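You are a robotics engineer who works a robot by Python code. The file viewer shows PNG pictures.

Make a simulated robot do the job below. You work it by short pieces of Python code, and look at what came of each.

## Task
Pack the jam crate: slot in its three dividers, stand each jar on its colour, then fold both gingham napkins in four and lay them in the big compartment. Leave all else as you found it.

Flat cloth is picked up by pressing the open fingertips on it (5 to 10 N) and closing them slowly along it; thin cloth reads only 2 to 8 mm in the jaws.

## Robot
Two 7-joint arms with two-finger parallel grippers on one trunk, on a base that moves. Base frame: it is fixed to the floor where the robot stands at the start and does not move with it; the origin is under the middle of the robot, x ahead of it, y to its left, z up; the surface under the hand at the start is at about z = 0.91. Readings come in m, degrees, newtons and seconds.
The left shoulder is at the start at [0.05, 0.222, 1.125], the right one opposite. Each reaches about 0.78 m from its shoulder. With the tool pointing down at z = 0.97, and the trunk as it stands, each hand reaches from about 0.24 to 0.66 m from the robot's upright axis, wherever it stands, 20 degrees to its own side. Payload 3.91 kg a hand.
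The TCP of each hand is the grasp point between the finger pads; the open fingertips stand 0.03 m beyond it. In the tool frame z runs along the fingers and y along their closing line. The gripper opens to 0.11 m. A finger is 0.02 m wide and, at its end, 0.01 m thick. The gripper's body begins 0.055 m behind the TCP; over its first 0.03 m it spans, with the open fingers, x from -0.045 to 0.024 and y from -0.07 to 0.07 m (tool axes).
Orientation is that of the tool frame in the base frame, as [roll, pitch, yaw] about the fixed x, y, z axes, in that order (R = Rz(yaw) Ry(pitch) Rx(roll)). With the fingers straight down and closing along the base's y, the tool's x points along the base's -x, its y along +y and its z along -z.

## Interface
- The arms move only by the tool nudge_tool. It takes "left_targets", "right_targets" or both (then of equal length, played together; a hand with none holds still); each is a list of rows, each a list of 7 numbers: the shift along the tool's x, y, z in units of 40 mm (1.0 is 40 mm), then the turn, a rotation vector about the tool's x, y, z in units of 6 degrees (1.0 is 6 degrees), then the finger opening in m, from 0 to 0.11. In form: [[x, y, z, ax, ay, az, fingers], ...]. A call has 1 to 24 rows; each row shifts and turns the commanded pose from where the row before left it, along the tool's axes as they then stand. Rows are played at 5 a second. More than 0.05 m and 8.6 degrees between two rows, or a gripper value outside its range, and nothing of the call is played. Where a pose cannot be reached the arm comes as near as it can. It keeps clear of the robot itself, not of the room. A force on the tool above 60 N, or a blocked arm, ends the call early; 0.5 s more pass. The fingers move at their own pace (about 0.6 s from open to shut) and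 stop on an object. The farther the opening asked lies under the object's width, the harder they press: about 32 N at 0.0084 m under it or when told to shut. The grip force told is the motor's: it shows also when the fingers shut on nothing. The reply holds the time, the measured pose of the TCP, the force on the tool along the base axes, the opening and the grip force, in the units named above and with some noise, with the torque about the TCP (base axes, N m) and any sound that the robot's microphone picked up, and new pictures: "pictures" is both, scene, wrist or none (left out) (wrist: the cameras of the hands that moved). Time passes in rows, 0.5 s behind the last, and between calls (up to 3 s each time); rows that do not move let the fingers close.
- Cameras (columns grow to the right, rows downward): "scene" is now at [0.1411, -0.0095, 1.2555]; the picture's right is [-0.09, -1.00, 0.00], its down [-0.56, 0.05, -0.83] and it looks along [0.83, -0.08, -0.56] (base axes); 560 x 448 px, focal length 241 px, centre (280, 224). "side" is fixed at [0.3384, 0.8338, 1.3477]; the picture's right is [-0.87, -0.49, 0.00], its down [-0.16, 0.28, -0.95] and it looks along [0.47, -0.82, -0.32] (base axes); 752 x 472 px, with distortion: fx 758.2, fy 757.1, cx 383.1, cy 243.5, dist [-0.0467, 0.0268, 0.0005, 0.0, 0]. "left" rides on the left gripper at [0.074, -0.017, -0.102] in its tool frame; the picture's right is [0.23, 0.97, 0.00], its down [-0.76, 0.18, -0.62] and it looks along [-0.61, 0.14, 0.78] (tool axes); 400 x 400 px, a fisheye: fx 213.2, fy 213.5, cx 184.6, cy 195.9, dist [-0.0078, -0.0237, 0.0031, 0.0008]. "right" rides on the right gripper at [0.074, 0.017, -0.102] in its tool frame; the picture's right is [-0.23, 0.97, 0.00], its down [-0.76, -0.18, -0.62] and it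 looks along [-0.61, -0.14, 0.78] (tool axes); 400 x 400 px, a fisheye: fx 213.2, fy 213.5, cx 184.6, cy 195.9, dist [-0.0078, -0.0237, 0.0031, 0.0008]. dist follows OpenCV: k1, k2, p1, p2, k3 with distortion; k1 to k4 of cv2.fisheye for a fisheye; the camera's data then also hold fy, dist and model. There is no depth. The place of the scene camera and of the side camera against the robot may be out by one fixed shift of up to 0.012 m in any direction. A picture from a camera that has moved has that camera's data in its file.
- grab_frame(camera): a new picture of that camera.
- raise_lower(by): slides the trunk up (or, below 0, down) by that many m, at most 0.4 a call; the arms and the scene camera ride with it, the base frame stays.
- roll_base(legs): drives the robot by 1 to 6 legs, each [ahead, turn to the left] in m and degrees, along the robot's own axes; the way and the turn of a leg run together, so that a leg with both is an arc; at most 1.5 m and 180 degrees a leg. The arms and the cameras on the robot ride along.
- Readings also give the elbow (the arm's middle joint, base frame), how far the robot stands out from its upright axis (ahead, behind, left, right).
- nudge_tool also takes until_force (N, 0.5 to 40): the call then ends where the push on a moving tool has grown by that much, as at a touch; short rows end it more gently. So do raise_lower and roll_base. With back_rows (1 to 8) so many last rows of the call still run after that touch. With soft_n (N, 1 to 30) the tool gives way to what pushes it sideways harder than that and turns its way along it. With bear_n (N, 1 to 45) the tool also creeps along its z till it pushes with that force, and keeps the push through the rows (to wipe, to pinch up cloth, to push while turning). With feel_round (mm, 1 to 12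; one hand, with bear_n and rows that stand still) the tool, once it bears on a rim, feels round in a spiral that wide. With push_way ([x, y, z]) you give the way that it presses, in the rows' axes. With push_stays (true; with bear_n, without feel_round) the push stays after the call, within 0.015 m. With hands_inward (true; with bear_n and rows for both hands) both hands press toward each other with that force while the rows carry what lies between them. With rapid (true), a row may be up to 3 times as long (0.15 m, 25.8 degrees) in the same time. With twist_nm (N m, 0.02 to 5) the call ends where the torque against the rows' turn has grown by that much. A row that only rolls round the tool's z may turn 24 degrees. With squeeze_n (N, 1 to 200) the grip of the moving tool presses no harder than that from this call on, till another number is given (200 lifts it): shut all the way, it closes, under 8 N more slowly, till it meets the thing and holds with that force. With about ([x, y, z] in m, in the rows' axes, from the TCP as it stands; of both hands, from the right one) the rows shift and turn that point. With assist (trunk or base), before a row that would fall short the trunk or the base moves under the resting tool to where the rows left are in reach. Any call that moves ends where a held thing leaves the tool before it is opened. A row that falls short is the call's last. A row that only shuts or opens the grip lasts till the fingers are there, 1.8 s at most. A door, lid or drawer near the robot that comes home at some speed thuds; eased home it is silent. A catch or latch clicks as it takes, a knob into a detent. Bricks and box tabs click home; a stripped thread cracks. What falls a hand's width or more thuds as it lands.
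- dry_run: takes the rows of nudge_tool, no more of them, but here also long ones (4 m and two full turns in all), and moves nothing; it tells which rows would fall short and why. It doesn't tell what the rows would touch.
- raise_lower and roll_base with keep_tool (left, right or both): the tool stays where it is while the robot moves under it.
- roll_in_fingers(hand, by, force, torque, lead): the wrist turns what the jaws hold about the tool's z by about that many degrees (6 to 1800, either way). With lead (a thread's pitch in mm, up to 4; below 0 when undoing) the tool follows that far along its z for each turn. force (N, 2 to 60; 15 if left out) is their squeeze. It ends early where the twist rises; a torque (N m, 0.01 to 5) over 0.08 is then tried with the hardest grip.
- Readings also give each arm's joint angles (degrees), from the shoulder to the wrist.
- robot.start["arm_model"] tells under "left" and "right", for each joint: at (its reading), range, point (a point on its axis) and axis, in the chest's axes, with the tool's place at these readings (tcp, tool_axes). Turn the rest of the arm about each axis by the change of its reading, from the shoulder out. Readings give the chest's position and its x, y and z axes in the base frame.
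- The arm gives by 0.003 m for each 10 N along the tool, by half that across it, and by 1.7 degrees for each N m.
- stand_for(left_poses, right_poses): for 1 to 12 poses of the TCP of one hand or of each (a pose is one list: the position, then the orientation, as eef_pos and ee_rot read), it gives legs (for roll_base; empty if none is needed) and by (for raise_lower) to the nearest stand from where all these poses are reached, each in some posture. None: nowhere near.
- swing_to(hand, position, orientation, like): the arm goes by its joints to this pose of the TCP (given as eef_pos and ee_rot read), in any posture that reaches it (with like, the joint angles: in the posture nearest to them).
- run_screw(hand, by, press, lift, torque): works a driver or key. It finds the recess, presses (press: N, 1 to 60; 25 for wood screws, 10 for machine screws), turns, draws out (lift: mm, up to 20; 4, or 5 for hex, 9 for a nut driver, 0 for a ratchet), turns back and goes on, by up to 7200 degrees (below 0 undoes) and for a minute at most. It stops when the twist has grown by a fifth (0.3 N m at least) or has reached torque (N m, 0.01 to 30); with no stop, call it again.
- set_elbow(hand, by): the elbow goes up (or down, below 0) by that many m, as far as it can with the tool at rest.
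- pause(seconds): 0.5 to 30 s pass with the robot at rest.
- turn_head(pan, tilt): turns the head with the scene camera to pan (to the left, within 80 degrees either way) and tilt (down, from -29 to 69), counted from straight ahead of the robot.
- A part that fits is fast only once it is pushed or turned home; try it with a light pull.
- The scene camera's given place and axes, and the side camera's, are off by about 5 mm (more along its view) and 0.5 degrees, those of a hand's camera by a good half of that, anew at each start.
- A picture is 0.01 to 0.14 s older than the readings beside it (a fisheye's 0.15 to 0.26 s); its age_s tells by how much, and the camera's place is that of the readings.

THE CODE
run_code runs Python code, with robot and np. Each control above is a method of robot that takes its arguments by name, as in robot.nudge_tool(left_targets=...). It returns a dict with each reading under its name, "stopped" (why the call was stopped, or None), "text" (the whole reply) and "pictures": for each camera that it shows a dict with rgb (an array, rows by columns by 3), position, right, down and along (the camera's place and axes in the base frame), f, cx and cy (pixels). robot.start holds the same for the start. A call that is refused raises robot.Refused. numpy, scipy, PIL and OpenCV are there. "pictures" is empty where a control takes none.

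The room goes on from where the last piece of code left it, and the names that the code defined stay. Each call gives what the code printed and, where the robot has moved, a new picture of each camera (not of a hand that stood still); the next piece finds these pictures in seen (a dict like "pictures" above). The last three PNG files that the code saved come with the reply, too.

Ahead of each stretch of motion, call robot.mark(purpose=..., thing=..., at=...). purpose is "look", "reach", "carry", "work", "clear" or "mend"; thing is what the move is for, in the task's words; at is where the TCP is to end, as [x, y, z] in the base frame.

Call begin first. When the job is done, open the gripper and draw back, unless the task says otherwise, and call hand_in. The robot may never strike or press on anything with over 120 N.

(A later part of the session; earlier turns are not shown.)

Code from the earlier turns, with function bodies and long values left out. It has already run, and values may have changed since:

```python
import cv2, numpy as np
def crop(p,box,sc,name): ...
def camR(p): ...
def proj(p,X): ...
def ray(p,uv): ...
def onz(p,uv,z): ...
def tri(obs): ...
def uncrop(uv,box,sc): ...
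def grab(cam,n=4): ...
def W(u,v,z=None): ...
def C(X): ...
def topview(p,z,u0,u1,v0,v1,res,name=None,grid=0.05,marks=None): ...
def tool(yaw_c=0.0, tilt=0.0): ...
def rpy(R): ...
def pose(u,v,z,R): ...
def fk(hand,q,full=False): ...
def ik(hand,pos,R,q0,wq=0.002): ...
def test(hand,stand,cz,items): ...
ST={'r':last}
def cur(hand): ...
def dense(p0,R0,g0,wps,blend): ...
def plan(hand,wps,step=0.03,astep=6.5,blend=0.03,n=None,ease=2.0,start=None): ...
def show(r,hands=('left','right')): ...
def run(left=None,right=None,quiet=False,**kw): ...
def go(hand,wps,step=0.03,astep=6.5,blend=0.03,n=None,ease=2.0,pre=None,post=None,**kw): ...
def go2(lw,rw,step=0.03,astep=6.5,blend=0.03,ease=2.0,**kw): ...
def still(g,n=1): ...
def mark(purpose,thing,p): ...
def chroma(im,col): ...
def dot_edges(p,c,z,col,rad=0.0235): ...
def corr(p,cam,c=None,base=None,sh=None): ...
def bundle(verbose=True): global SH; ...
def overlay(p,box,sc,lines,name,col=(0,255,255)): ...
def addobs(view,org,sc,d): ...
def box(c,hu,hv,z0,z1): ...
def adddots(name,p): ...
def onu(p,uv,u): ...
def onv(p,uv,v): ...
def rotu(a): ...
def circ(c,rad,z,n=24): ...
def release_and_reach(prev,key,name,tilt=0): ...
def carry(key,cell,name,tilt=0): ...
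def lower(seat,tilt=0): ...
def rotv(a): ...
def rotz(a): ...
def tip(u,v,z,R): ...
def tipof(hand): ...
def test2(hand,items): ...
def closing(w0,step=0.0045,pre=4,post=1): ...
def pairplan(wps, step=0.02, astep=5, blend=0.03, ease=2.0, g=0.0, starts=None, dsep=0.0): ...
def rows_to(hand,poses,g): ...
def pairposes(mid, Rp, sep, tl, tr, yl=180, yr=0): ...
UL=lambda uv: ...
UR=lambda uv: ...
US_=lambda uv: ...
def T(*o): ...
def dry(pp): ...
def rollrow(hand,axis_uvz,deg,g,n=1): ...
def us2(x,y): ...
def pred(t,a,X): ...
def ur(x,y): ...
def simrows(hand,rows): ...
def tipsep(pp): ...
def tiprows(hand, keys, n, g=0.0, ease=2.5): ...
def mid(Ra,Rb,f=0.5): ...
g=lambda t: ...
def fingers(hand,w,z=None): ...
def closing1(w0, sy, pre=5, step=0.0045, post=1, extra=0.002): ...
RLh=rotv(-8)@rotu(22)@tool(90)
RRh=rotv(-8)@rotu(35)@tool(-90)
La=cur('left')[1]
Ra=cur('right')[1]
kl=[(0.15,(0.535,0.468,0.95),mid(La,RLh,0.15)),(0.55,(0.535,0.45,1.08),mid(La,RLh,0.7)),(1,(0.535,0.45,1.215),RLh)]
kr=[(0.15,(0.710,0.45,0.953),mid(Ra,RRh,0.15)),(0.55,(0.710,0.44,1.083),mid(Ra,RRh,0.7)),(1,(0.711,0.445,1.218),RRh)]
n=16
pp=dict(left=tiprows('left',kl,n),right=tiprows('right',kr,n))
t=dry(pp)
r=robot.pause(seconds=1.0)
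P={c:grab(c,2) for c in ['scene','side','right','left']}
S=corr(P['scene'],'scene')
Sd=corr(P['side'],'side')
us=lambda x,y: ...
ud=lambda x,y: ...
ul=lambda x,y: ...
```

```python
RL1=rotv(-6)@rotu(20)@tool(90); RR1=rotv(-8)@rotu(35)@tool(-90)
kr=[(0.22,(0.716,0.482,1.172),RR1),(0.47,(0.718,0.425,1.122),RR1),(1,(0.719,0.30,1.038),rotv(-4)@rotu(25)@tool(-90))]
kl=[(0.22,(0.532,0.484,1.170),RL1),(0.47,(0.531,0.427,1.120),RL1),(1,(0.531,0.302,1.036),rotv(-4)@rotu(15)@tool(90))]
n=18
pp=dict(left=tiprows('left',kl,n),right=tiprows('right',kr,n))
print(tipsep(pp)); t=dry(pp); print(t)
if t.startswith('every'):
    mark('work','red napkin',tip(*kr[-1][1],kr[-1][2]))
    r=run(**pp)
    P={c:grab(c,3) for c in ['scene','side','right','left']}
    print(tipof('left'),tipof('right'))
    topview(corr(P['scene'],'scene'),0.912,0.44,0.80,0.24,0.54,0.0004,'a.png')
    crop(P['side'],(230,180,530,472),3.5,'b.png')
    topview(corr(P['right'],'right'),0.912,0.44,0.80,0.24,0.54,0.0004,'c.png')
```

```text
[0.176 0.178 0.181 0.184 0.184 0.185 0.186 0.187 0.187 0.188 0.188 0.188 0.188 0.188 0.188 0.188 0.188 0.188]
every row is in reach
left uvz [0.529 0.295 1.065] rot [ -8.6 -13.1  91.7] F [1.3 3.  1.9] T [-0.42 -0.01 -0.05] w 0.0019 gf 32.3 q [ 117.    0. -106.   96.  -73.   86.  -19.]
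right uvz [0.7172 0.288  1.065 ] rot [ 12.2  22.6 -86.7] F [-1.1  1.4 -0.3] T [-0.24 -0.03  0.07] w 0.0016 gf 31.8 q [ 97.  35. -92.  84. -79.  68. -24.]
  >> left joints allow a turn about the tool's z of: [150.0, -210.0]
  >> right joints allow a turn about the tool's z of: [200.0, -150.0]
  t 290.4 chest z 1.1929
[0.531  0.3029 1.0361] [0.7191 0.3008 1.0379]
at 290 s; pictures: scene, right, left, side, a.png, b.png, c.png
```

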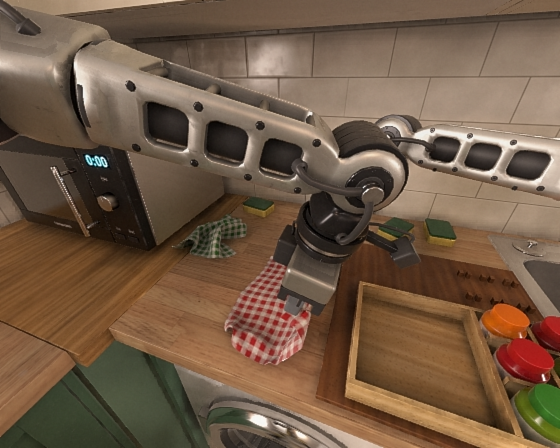

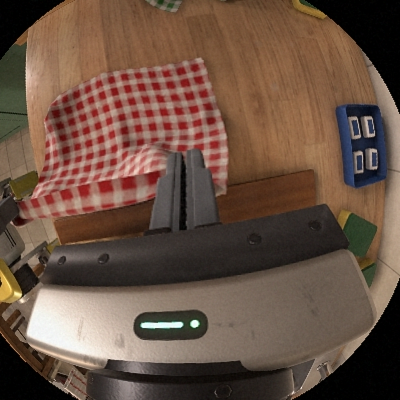

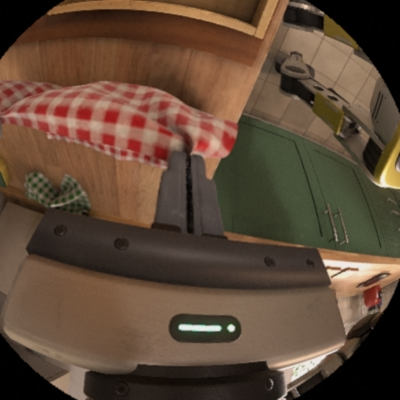

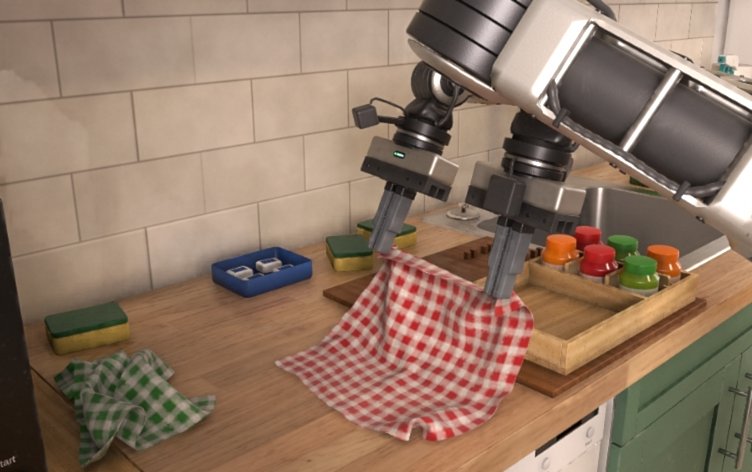

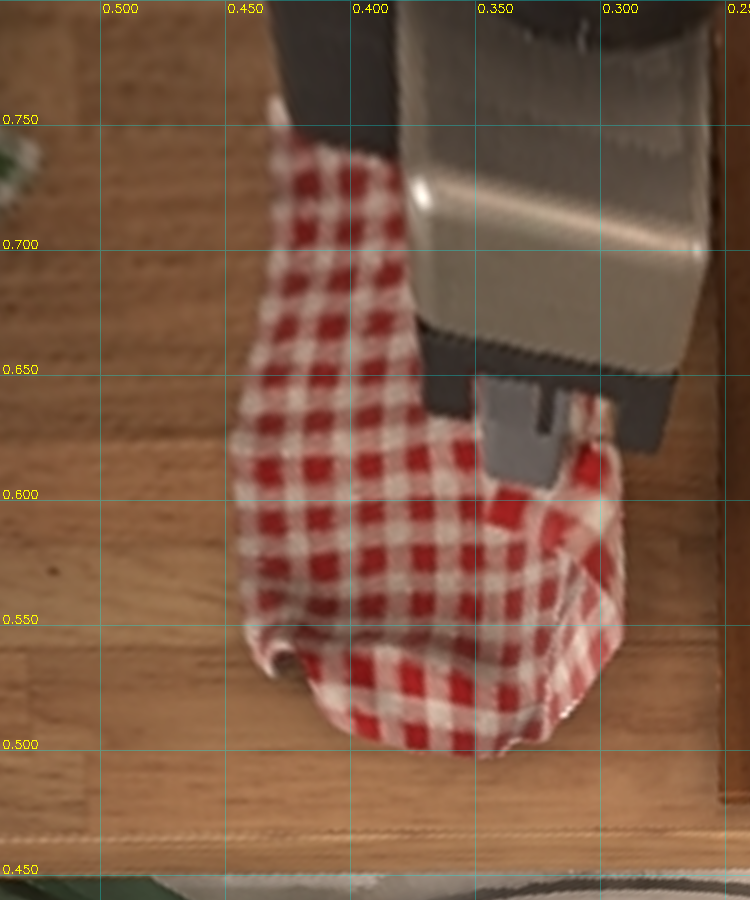

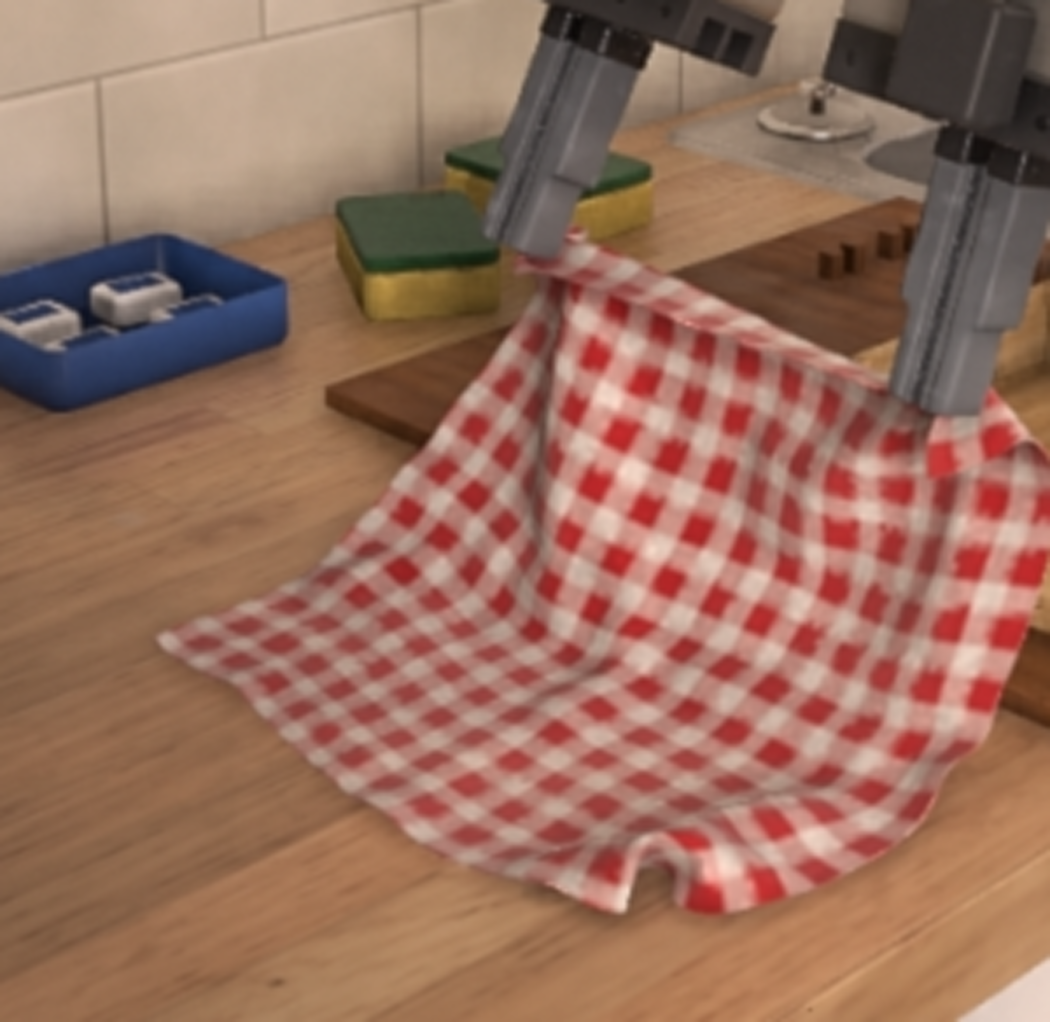

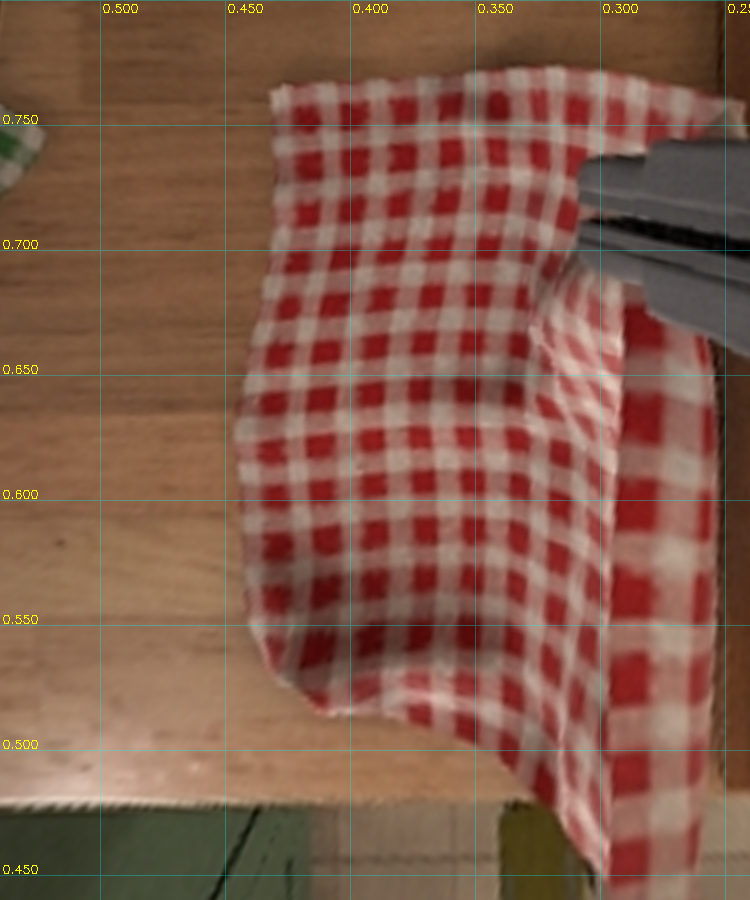

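```python
RR2=rotu(18)@tool(-90); RL2=rotu(-3)@tool(90)
Ra=cur('right')[1]; La=cur('left')[1]
kr=[(0.3,(0.719,0.35,1.018),mid(Ra,RR2,0.35)),(0.65,(0.719,0.40,0.972),mid(Ra,RR2,0.75)),(1,(0.719,0.424,0.924),RR2)]
kl=[(0.3,(0.531,0.35,1.016),mid(La,RL2,0.35)),(0.65,(0.531,0.398,0.969),mid(La,RL2,0.75)),(1,(0.531,0.420,0.924),RL2)]
n=11
pp=dict(left=tiprows('left',kl,n),right=tiprows('right',kr,n))
print(tipsep(pp)); t=dry(pp); print(t)
if t.startswith('every'):
    mark('work','red napkin',tip(*kr[-1][1],kr[-1][2]))
    r=run(**pp)
    P={c:grab(c,3) for c in ['scene','side','right','left']}
    print(tipof('left'),tipof('right'))
    topview(corr(P['scene'],'scene'),0.914,0.44,0.80,0.24,0.54,0.0004,'a.png')
    topview(corr(P['left'],'left'),0.914,0.44,0.80,0.24,0.54,0.0004,'b.png')
    topview(corr(P['right'],'right'),0.914,0.44,0.80,0.24,0.54,0.0004,'c.png')
```

```text
[0.188 0.188 0.188 0.188 0.188 0.188 0.188 0.188 0.188 0.188 0.188]
every row is in reach
left uvz [0.5308 0.4214 0.9539] rot [ 0.9  2.4 90.2] F [-0.3  0.1  2.7] T [ 0.07 -0.06 -0.08] w 0.0019 gf 32.3 q [ 102.   28. -114.  103.  -82.   68.  -38.]
right uvz [0.7182 0.4139 0.9518] rot [  5.8  16.8 -89. ] F [ 0.  -0.8 -0.2] T [0.24 0.1  0.08] w 0.0016 gf 31.7 q [ 86.   3. -96.  45. -80.  67. -30.]
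  >> left joints allow a turn about the tool's z of: [130.0, -220.0]
  >> right joints allow a turn about the tool's z of: [200.0, -140.0]
  t 293.0 chest z 1.1927
[0.5308 0.4201 0.9239] [0.7183 0.423  0.9232]
at 293 s; pictures: scene, right, left, side, a.png, b.png, c.png
```

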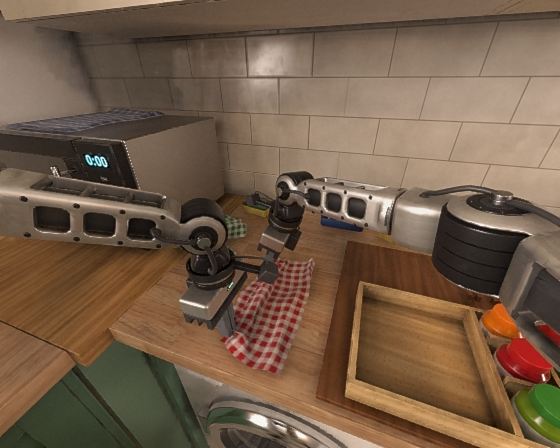

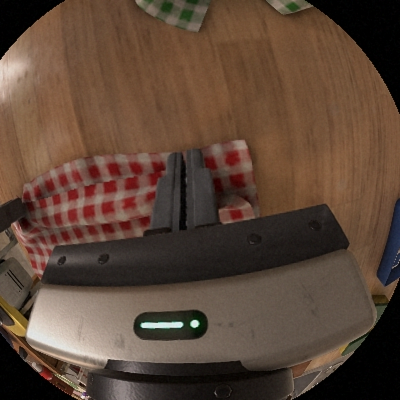

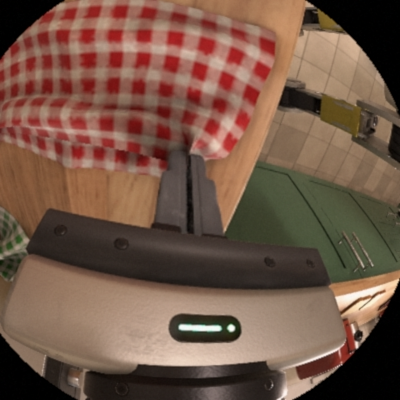

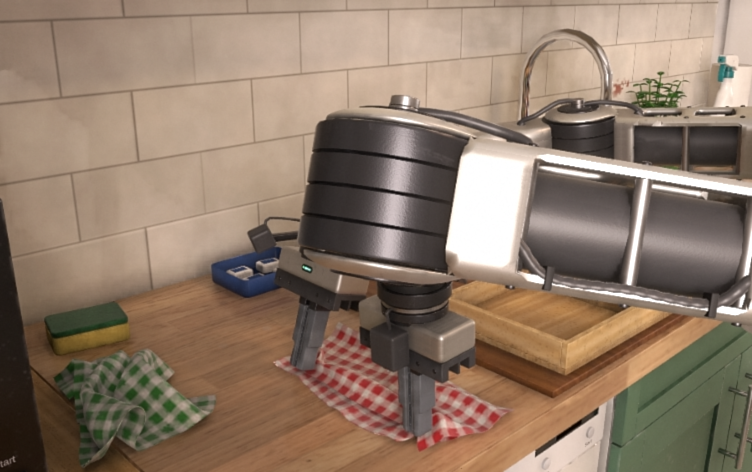

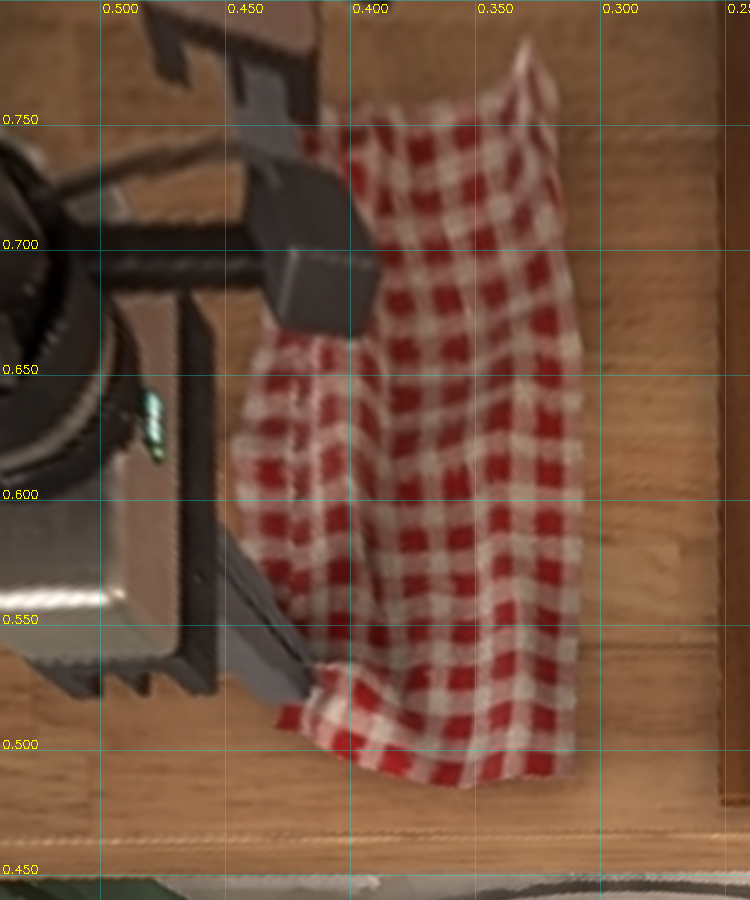

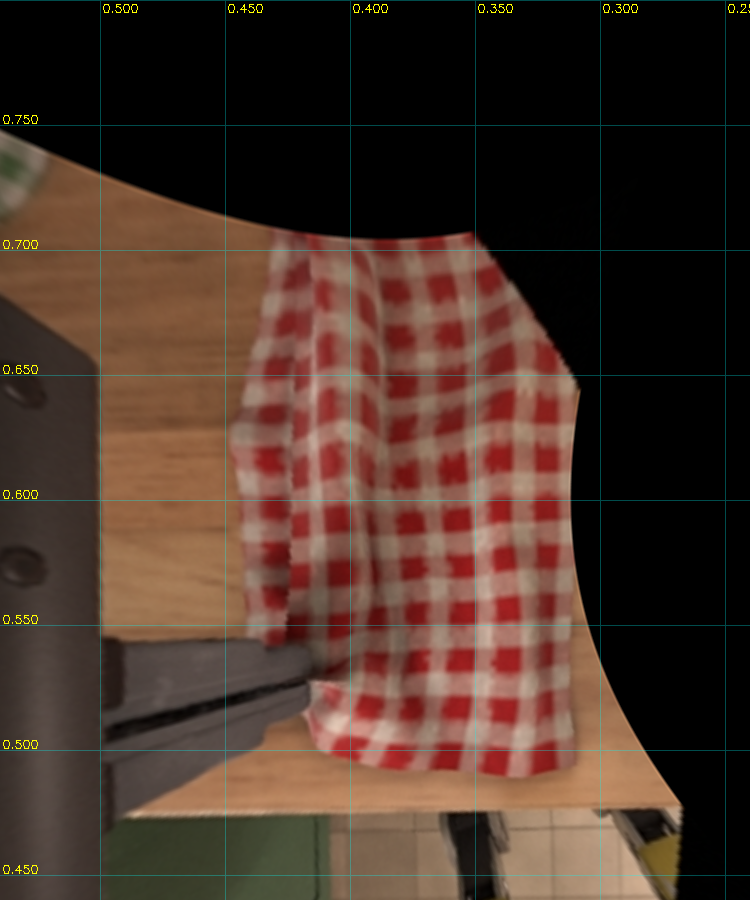

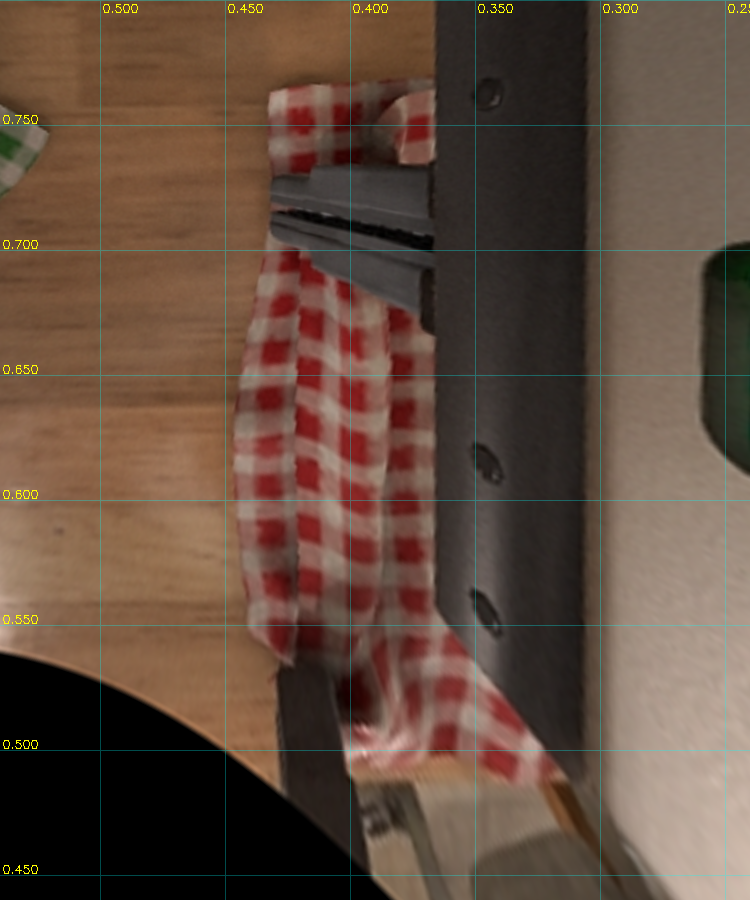

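```python
P={c:grab(c,5) for c in ['scene','side','right','left']}
crop(P['side'],(260,310,520,460),4.5,'a.png')
crop(P['right'],(130,120,280,240),6,'b.png')
crop(P['scene'],(210,245,330,380),7,'c.png')
```

```text
at 293 s; pictures: a.png, b.png, c.png
```

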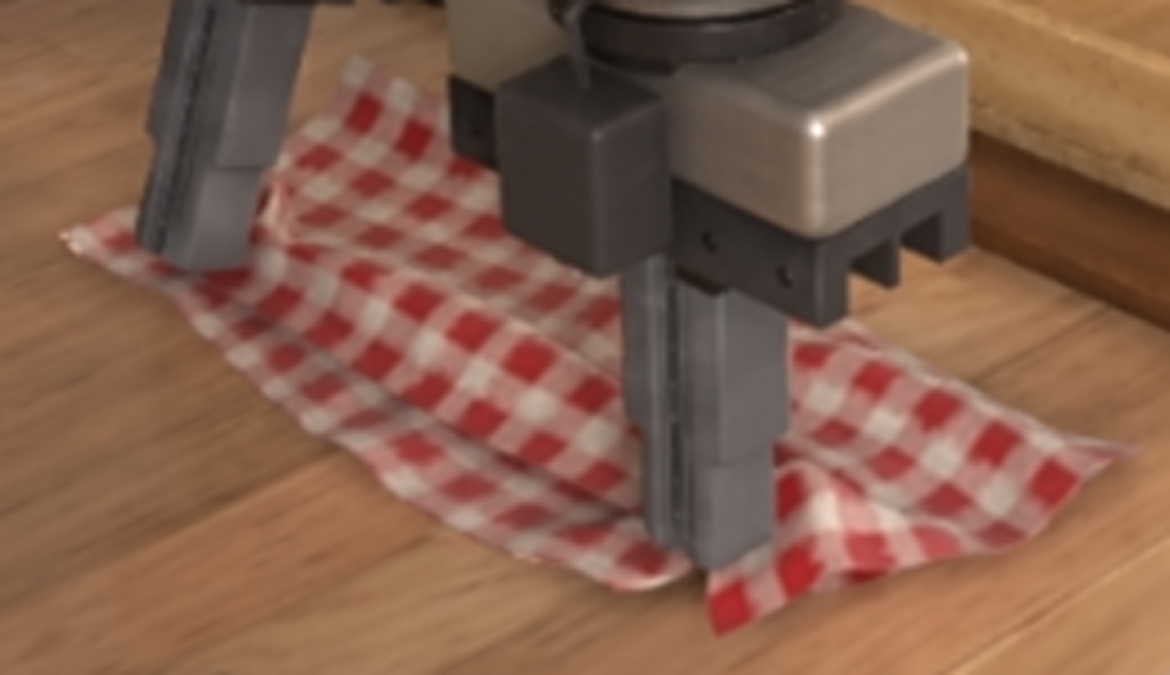

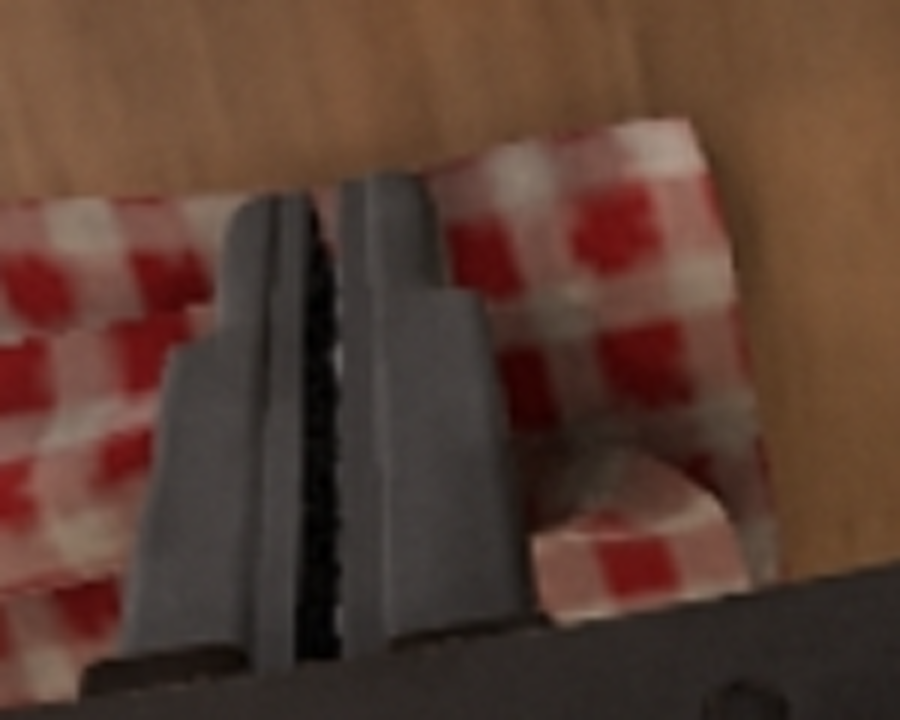

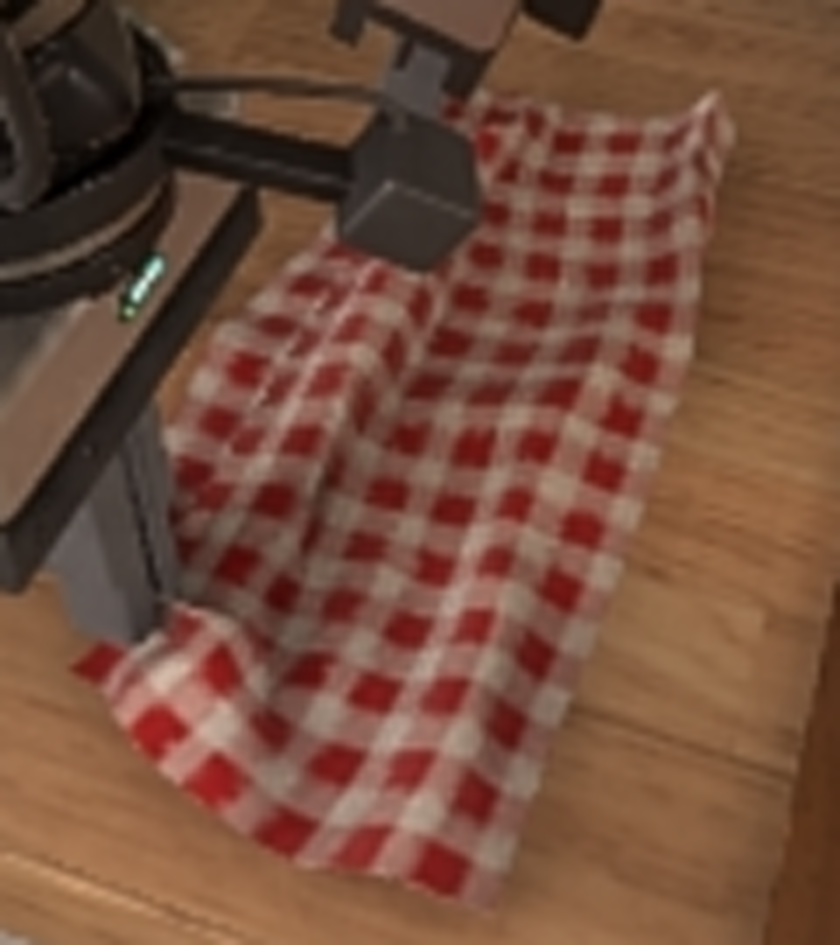

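```python
RLq=rotu(-32)@tool(90); RRq=rotu(22)@tool(-90)
Ra=cur('right')[1]; La=cur('left')[1]
kr=[(0.12,(0.719,0.428,0.936),Ra),(0.3,(0.728,0.428,0.937),Ra),(0.5,(0.728,0.42,0.975),Ra),(0.8,(0.66,0.33,0.985),RRq),(1,(0.628,0.322,0.975),RRq)]
kl=[(0.12,(0.531,0.424,0.924),La),(0.3,(0.521,0.424,0.925),La),(0.5,(0.521,0.43,0.965),mid(La,RLq,0.2)),(0.8,(0.585,0.445,0.98),RLq),(1,(0.628,0.44,0.97),RLq)]
g=lambda t: 0.0 if t<0.12 else (0.025 if t<0.22 else 0.045)
n=18
pp=dict(left=tiprows('left',kl,n,g=g,ease=1.5),right=tiprows('right',kr,n,g=g,ease=1.5))
print(tipsep(pp)); t=dry(pp); print(t)
if t.startswith('every'):
    mark('clear','red napkin',tip(*kr[-1][1],kr[-1][2]))
    r=run(**pp)
    P={c:grab(c,4) for c in ['scene','side','right','left']}
    print(tipof('left'),tipof('right'))
    topview(corr(P['scene'],'scene'),0.914,0.44,0.80,0.24,0.54,0.0004,'a.png')
    topview(corr(P['left'],'left'),0.914,0.44,0.80,0.24,0.54,0.0004,'b.png')
    topview(corr(P['right'],'right'),0.914,0.44,0.80,0.24,0.54,0.0004,'c.png')
```

```text
[0.187 0.187 0.19  0.197 0.205 0.208 0.208 0.208 0.207 0.198 0.178 0.158 0.145 0.137 0.13  0.124 0.119 0.118]
every row is in reach
left uvz [0.628  0.4553 0.9957] rot [10.9 30.7 92.9] F [-1.6  0.   1. ] T [ 0.32 -0.44  0.13] w 0.0448 gf 0.1 q [  91.   28. -100.   68.  -53.   73.  -78.]
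right uvz [0.6285 0.3103 1.0035] rot [  6.7  21.3 -89. ] F [ 0.7 -0.1  0.7] T [-0.04  0.1   0.01] w 0.0448 gf 0.1 q [ 94.  33. -98.  99. -85.  62.  -6.]
  >> left joints allow a turn about the tool's z of: [100.0, -270.0]
  >> right joints allow a turn about the tool's z of: [180.0, -160.0]
  t 297.1 chest z 1.1926
[0.628  0.4393 0.9704] [0.6284 0.3217 0.9757]
at 297 s; pictures: scene, right, left, side, a.png, b.png, c.png
```

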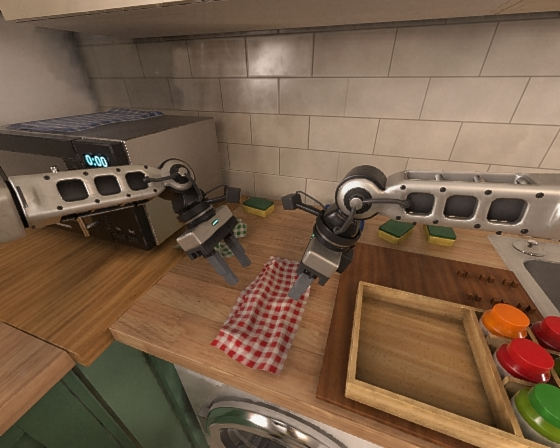

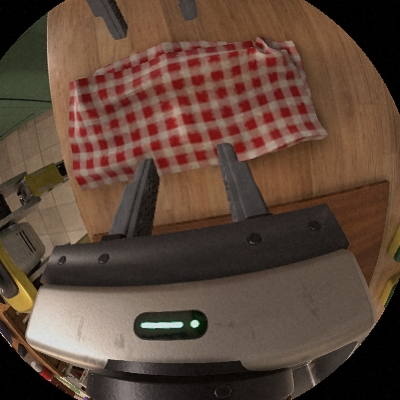

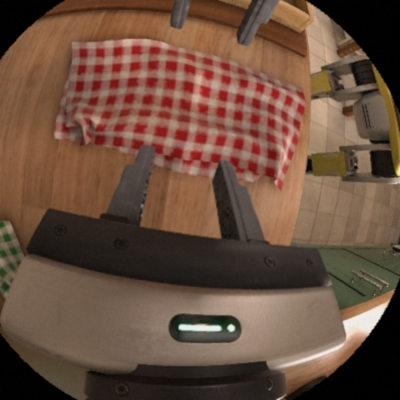

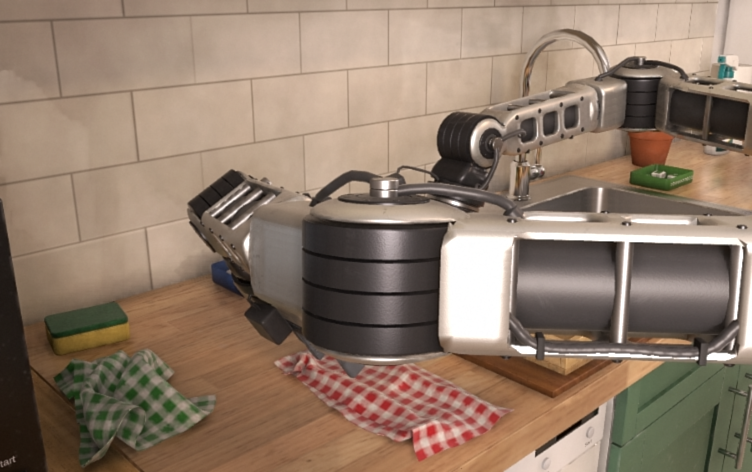

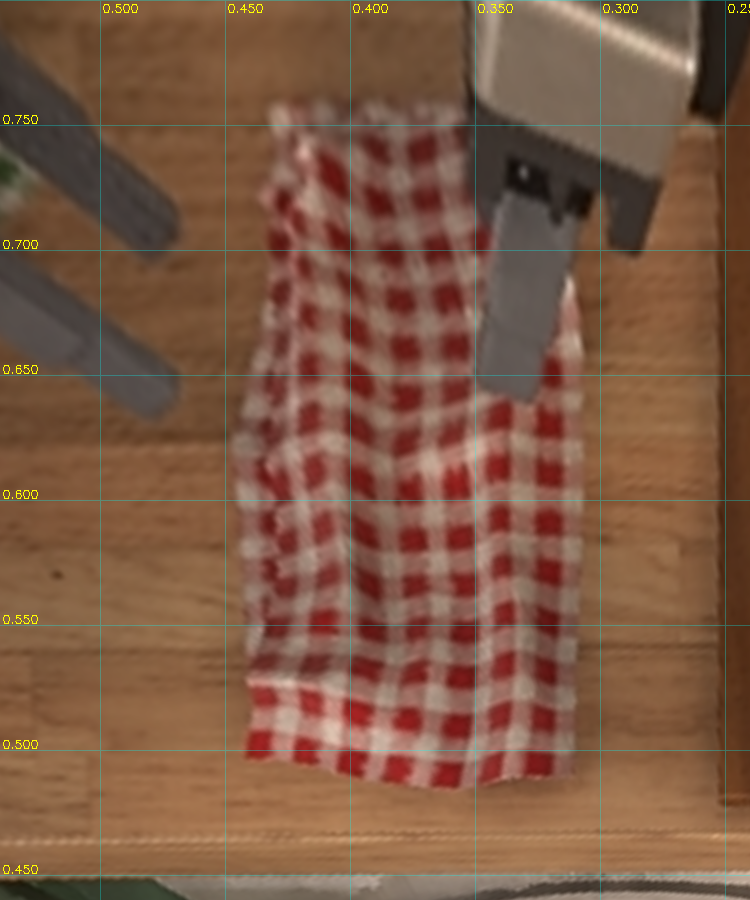

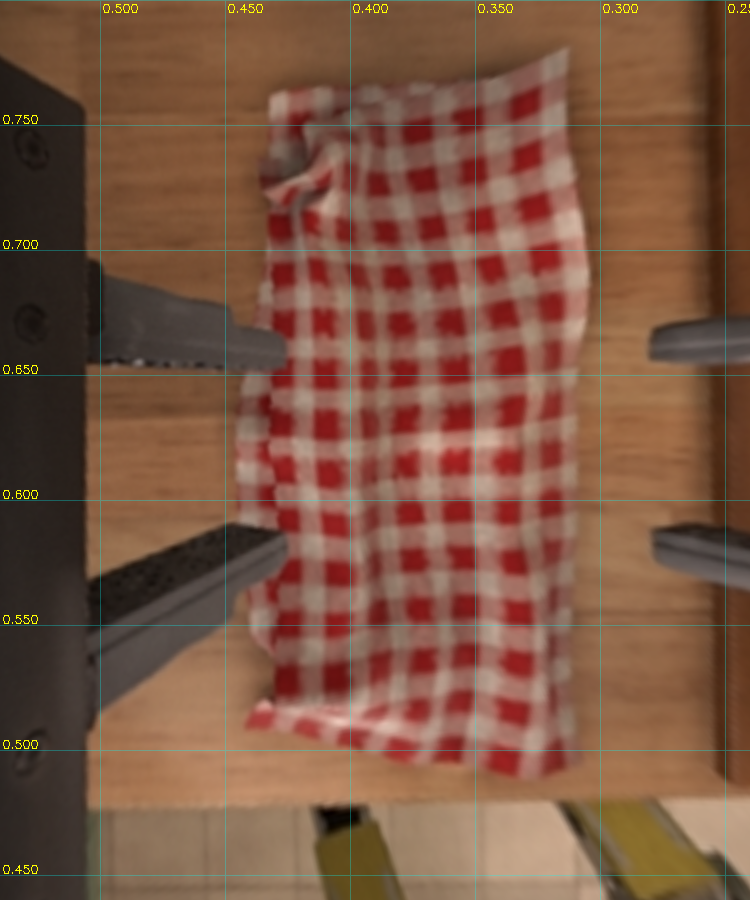

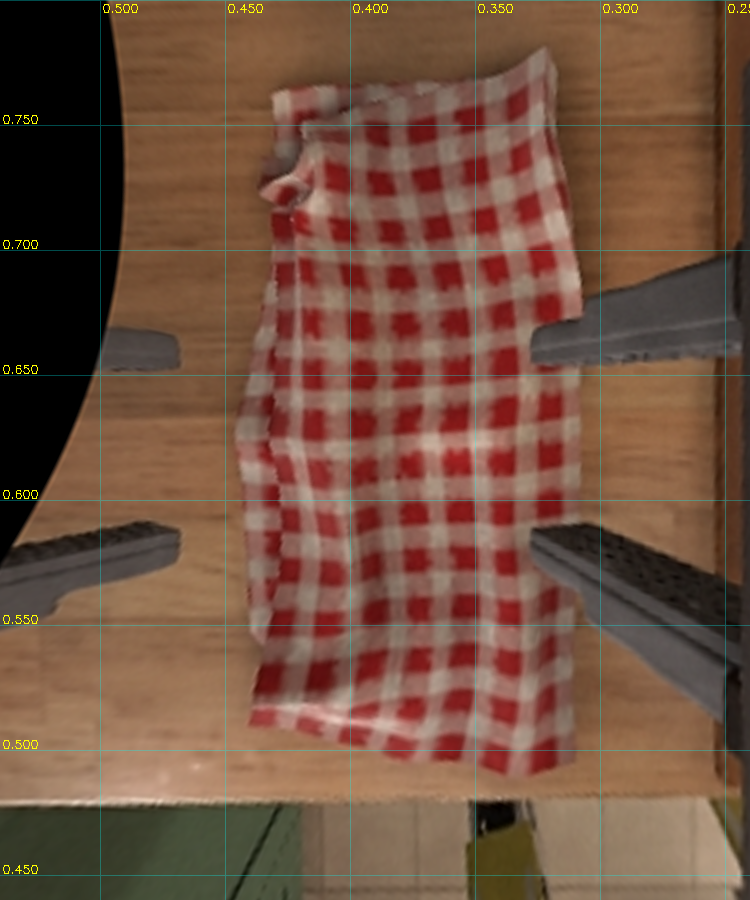

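```python
RLq=rotz(-3)@rotu(-32)@tool(90); RRq=rotu(22)@tool(-90)
kl=[(1,(0.6265,0.4295,0.9215),RLq)]; kr=[(1,(0.6275,0.335,0.9215),RRq)]
pp=dict(left=tiprows('left',kl,5,g=0.04,ease=1.5),right=tiprows('right',kr,5,g=0.04,ease=1.5))
t=dry(pp); print(t)
if t.startswith('every'):
    mark('reach','red napkin',tip(*kl[-1][1],RLq))
    r=run(**pp)
    P={c:grab(c,5) for c in ['scene','right','left']}
    print(tipof('left'),tipof('right'))
    topview(corr(P['right'],'right'),0.912,0.57,0.69,0.39,0.48,0.00015,'a.png',grid=0.01,marks=fingers('left',0.04))
    topview(corr(P['left'],'left'),0.912,0.57,0.69,0.39,0.48,0.00015,'b.png',grid=0.01,marks=fingers('left',0.04))
    topview(corr(P['left'],'left'),0.912,0.57,0.69,0.29,0.38,0.00015,'c.png',grid=0.01,marks=fingers('right',0.04))
```

```text
every row is in reach
left uvz [0.6271 0.4459 0.947 ] rot [10.3 30.4 89.7] F [ 0.8 -0.2  1.4] T [ 0.25  0.05 -0.1 ] w 0.0397 gf 0.0 q [  86.   26. -101.   66.  -56.   70.  -82.]
right uvz [0.6271 0.3244 0.9494] rot [  6.5  20.7 -88.4] F [ 0.  -1.5 -0.8] T [ 0.23 -0.12 -0.11] w 0.0397 gf 0.0 q [  88.   30. -100.   95.  -90.   57.   -6.]
  >> left joints allow a turn about the tool's z of: [90.0, -270.0]
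  >> right joints allow a turn about the tool's z of: [180.0, -160.0]
  t 298.5 chest z 1.1926
[0.6264 0.4301 0.9215] [0.6269 0.3355 0.9215]
at 298 s; pictures: scene, right, left, side, a.png, b.png, c.png
```

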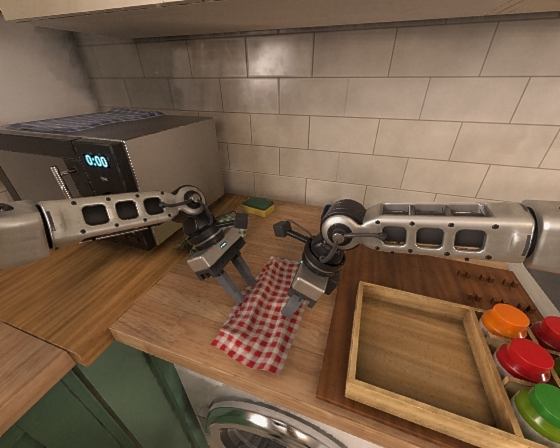

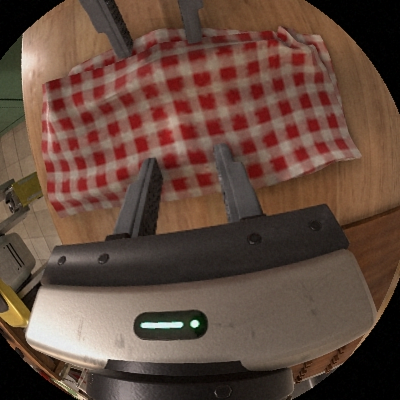

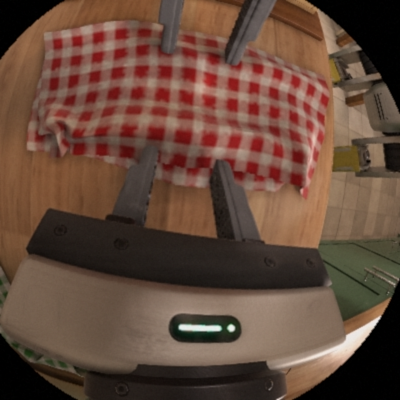

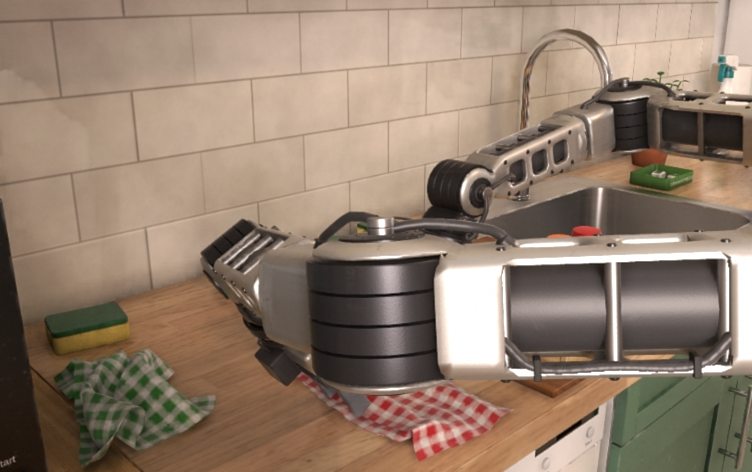

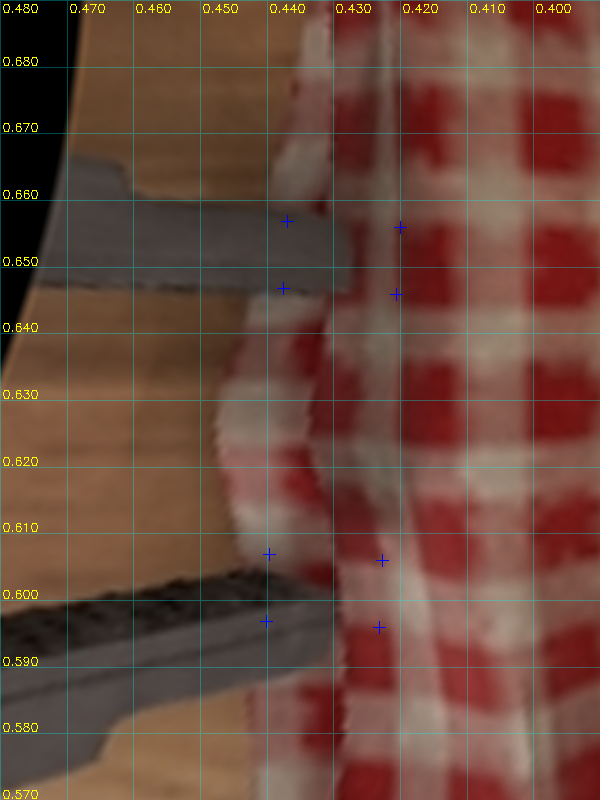

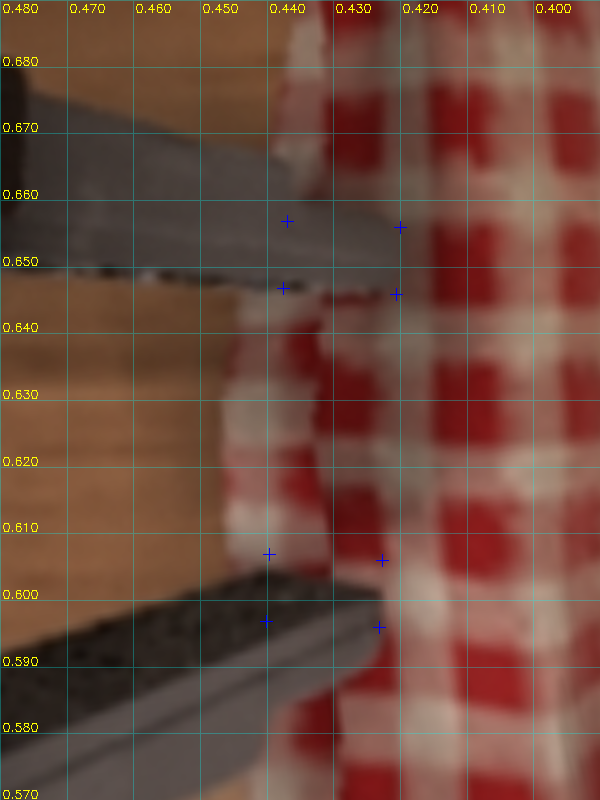

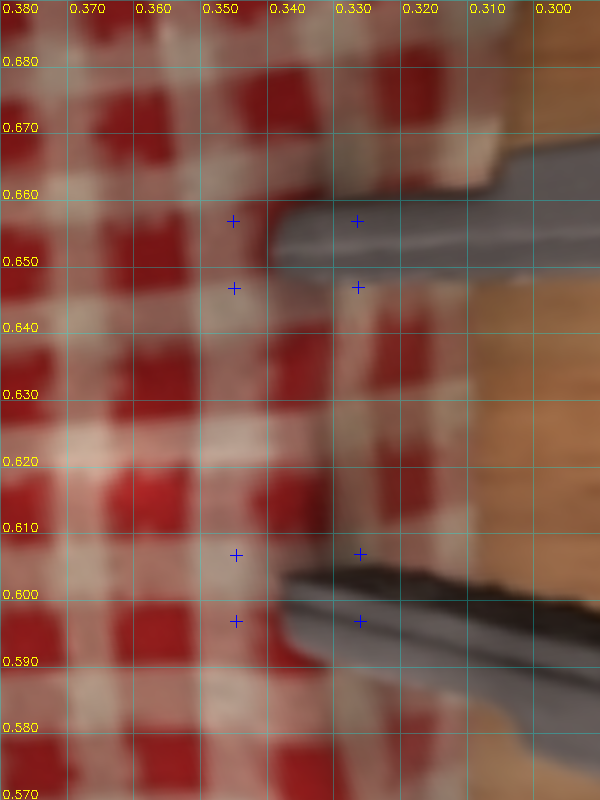

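```python
pw=[-np.sin(np.radians(27)),0,np.cos(np.radians(27))]
for h in ('left','right'): print(h,C(cur(h)[1]@np.array(pw)),'slope',np.degrees(np.arcsin(cur(h)[1][2,1])))
pp=dict(left=tiprows('left',[(1,(0.6265,0.429,0.9185),RLq)],1,g=0.04),right=tiprows('right',[(1,(0.627,0.334,0.9182),RRq)],1,g=0.04))
r=run(**pp,quiet=True)
mark('work','red napkin',cur('left')[0])
r=run(left=closing(0.04,pre=5),right=closing(0.04,pre=5),bear_n=8,push_way=[float(a) for a in pw])
P={c:grab(c,3) for c in ['scene','right','left']}
print(tipof('left'),tipof('right'))
crop(P['left'],(40,0,320,220),4,'a.png')
crop(P['right'],(40,0,320,220),4,'b.png')
```

```text
left [-0.0001 -0.0855 -0.9963] slope -0.25469118131195567
right [-0.0042 -0.0924 -0.9957] slope -0.2787395973365994
left uvz [0.6275 0.444  0.9415] rot [10.4 30.2 90. ] F [-0.2  1.6  8.9] T [-0.03 -0.11 -0.23] w 0.0027 gf 11.4 q [  85.   25. -101.   65.  -56.   70.  -82.]
right uvz [0.6268 0.3222 0.943 ] rot [  7.6  21.1 -88.4] F [-0.7 -1.2  7.6] T [ 0.15 -0.03 -0.1 ] w 0.0089 gf 15.0 q [  88.   30. -101.   96.  -92.   56.   -5.]
  >> left joints allow a turn about the tool's z of: [90.0, -270.0]
  >> right joints allow a turn about the tool's z of: [170.0, -160.0]
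  t 307.6 chest z 1.1926
[0.6268 0.4283 0.916 ] [0.6271 0.3336 0.9153]
at 308 s; pictures: scene, right, left, side, a.png, b.png
```

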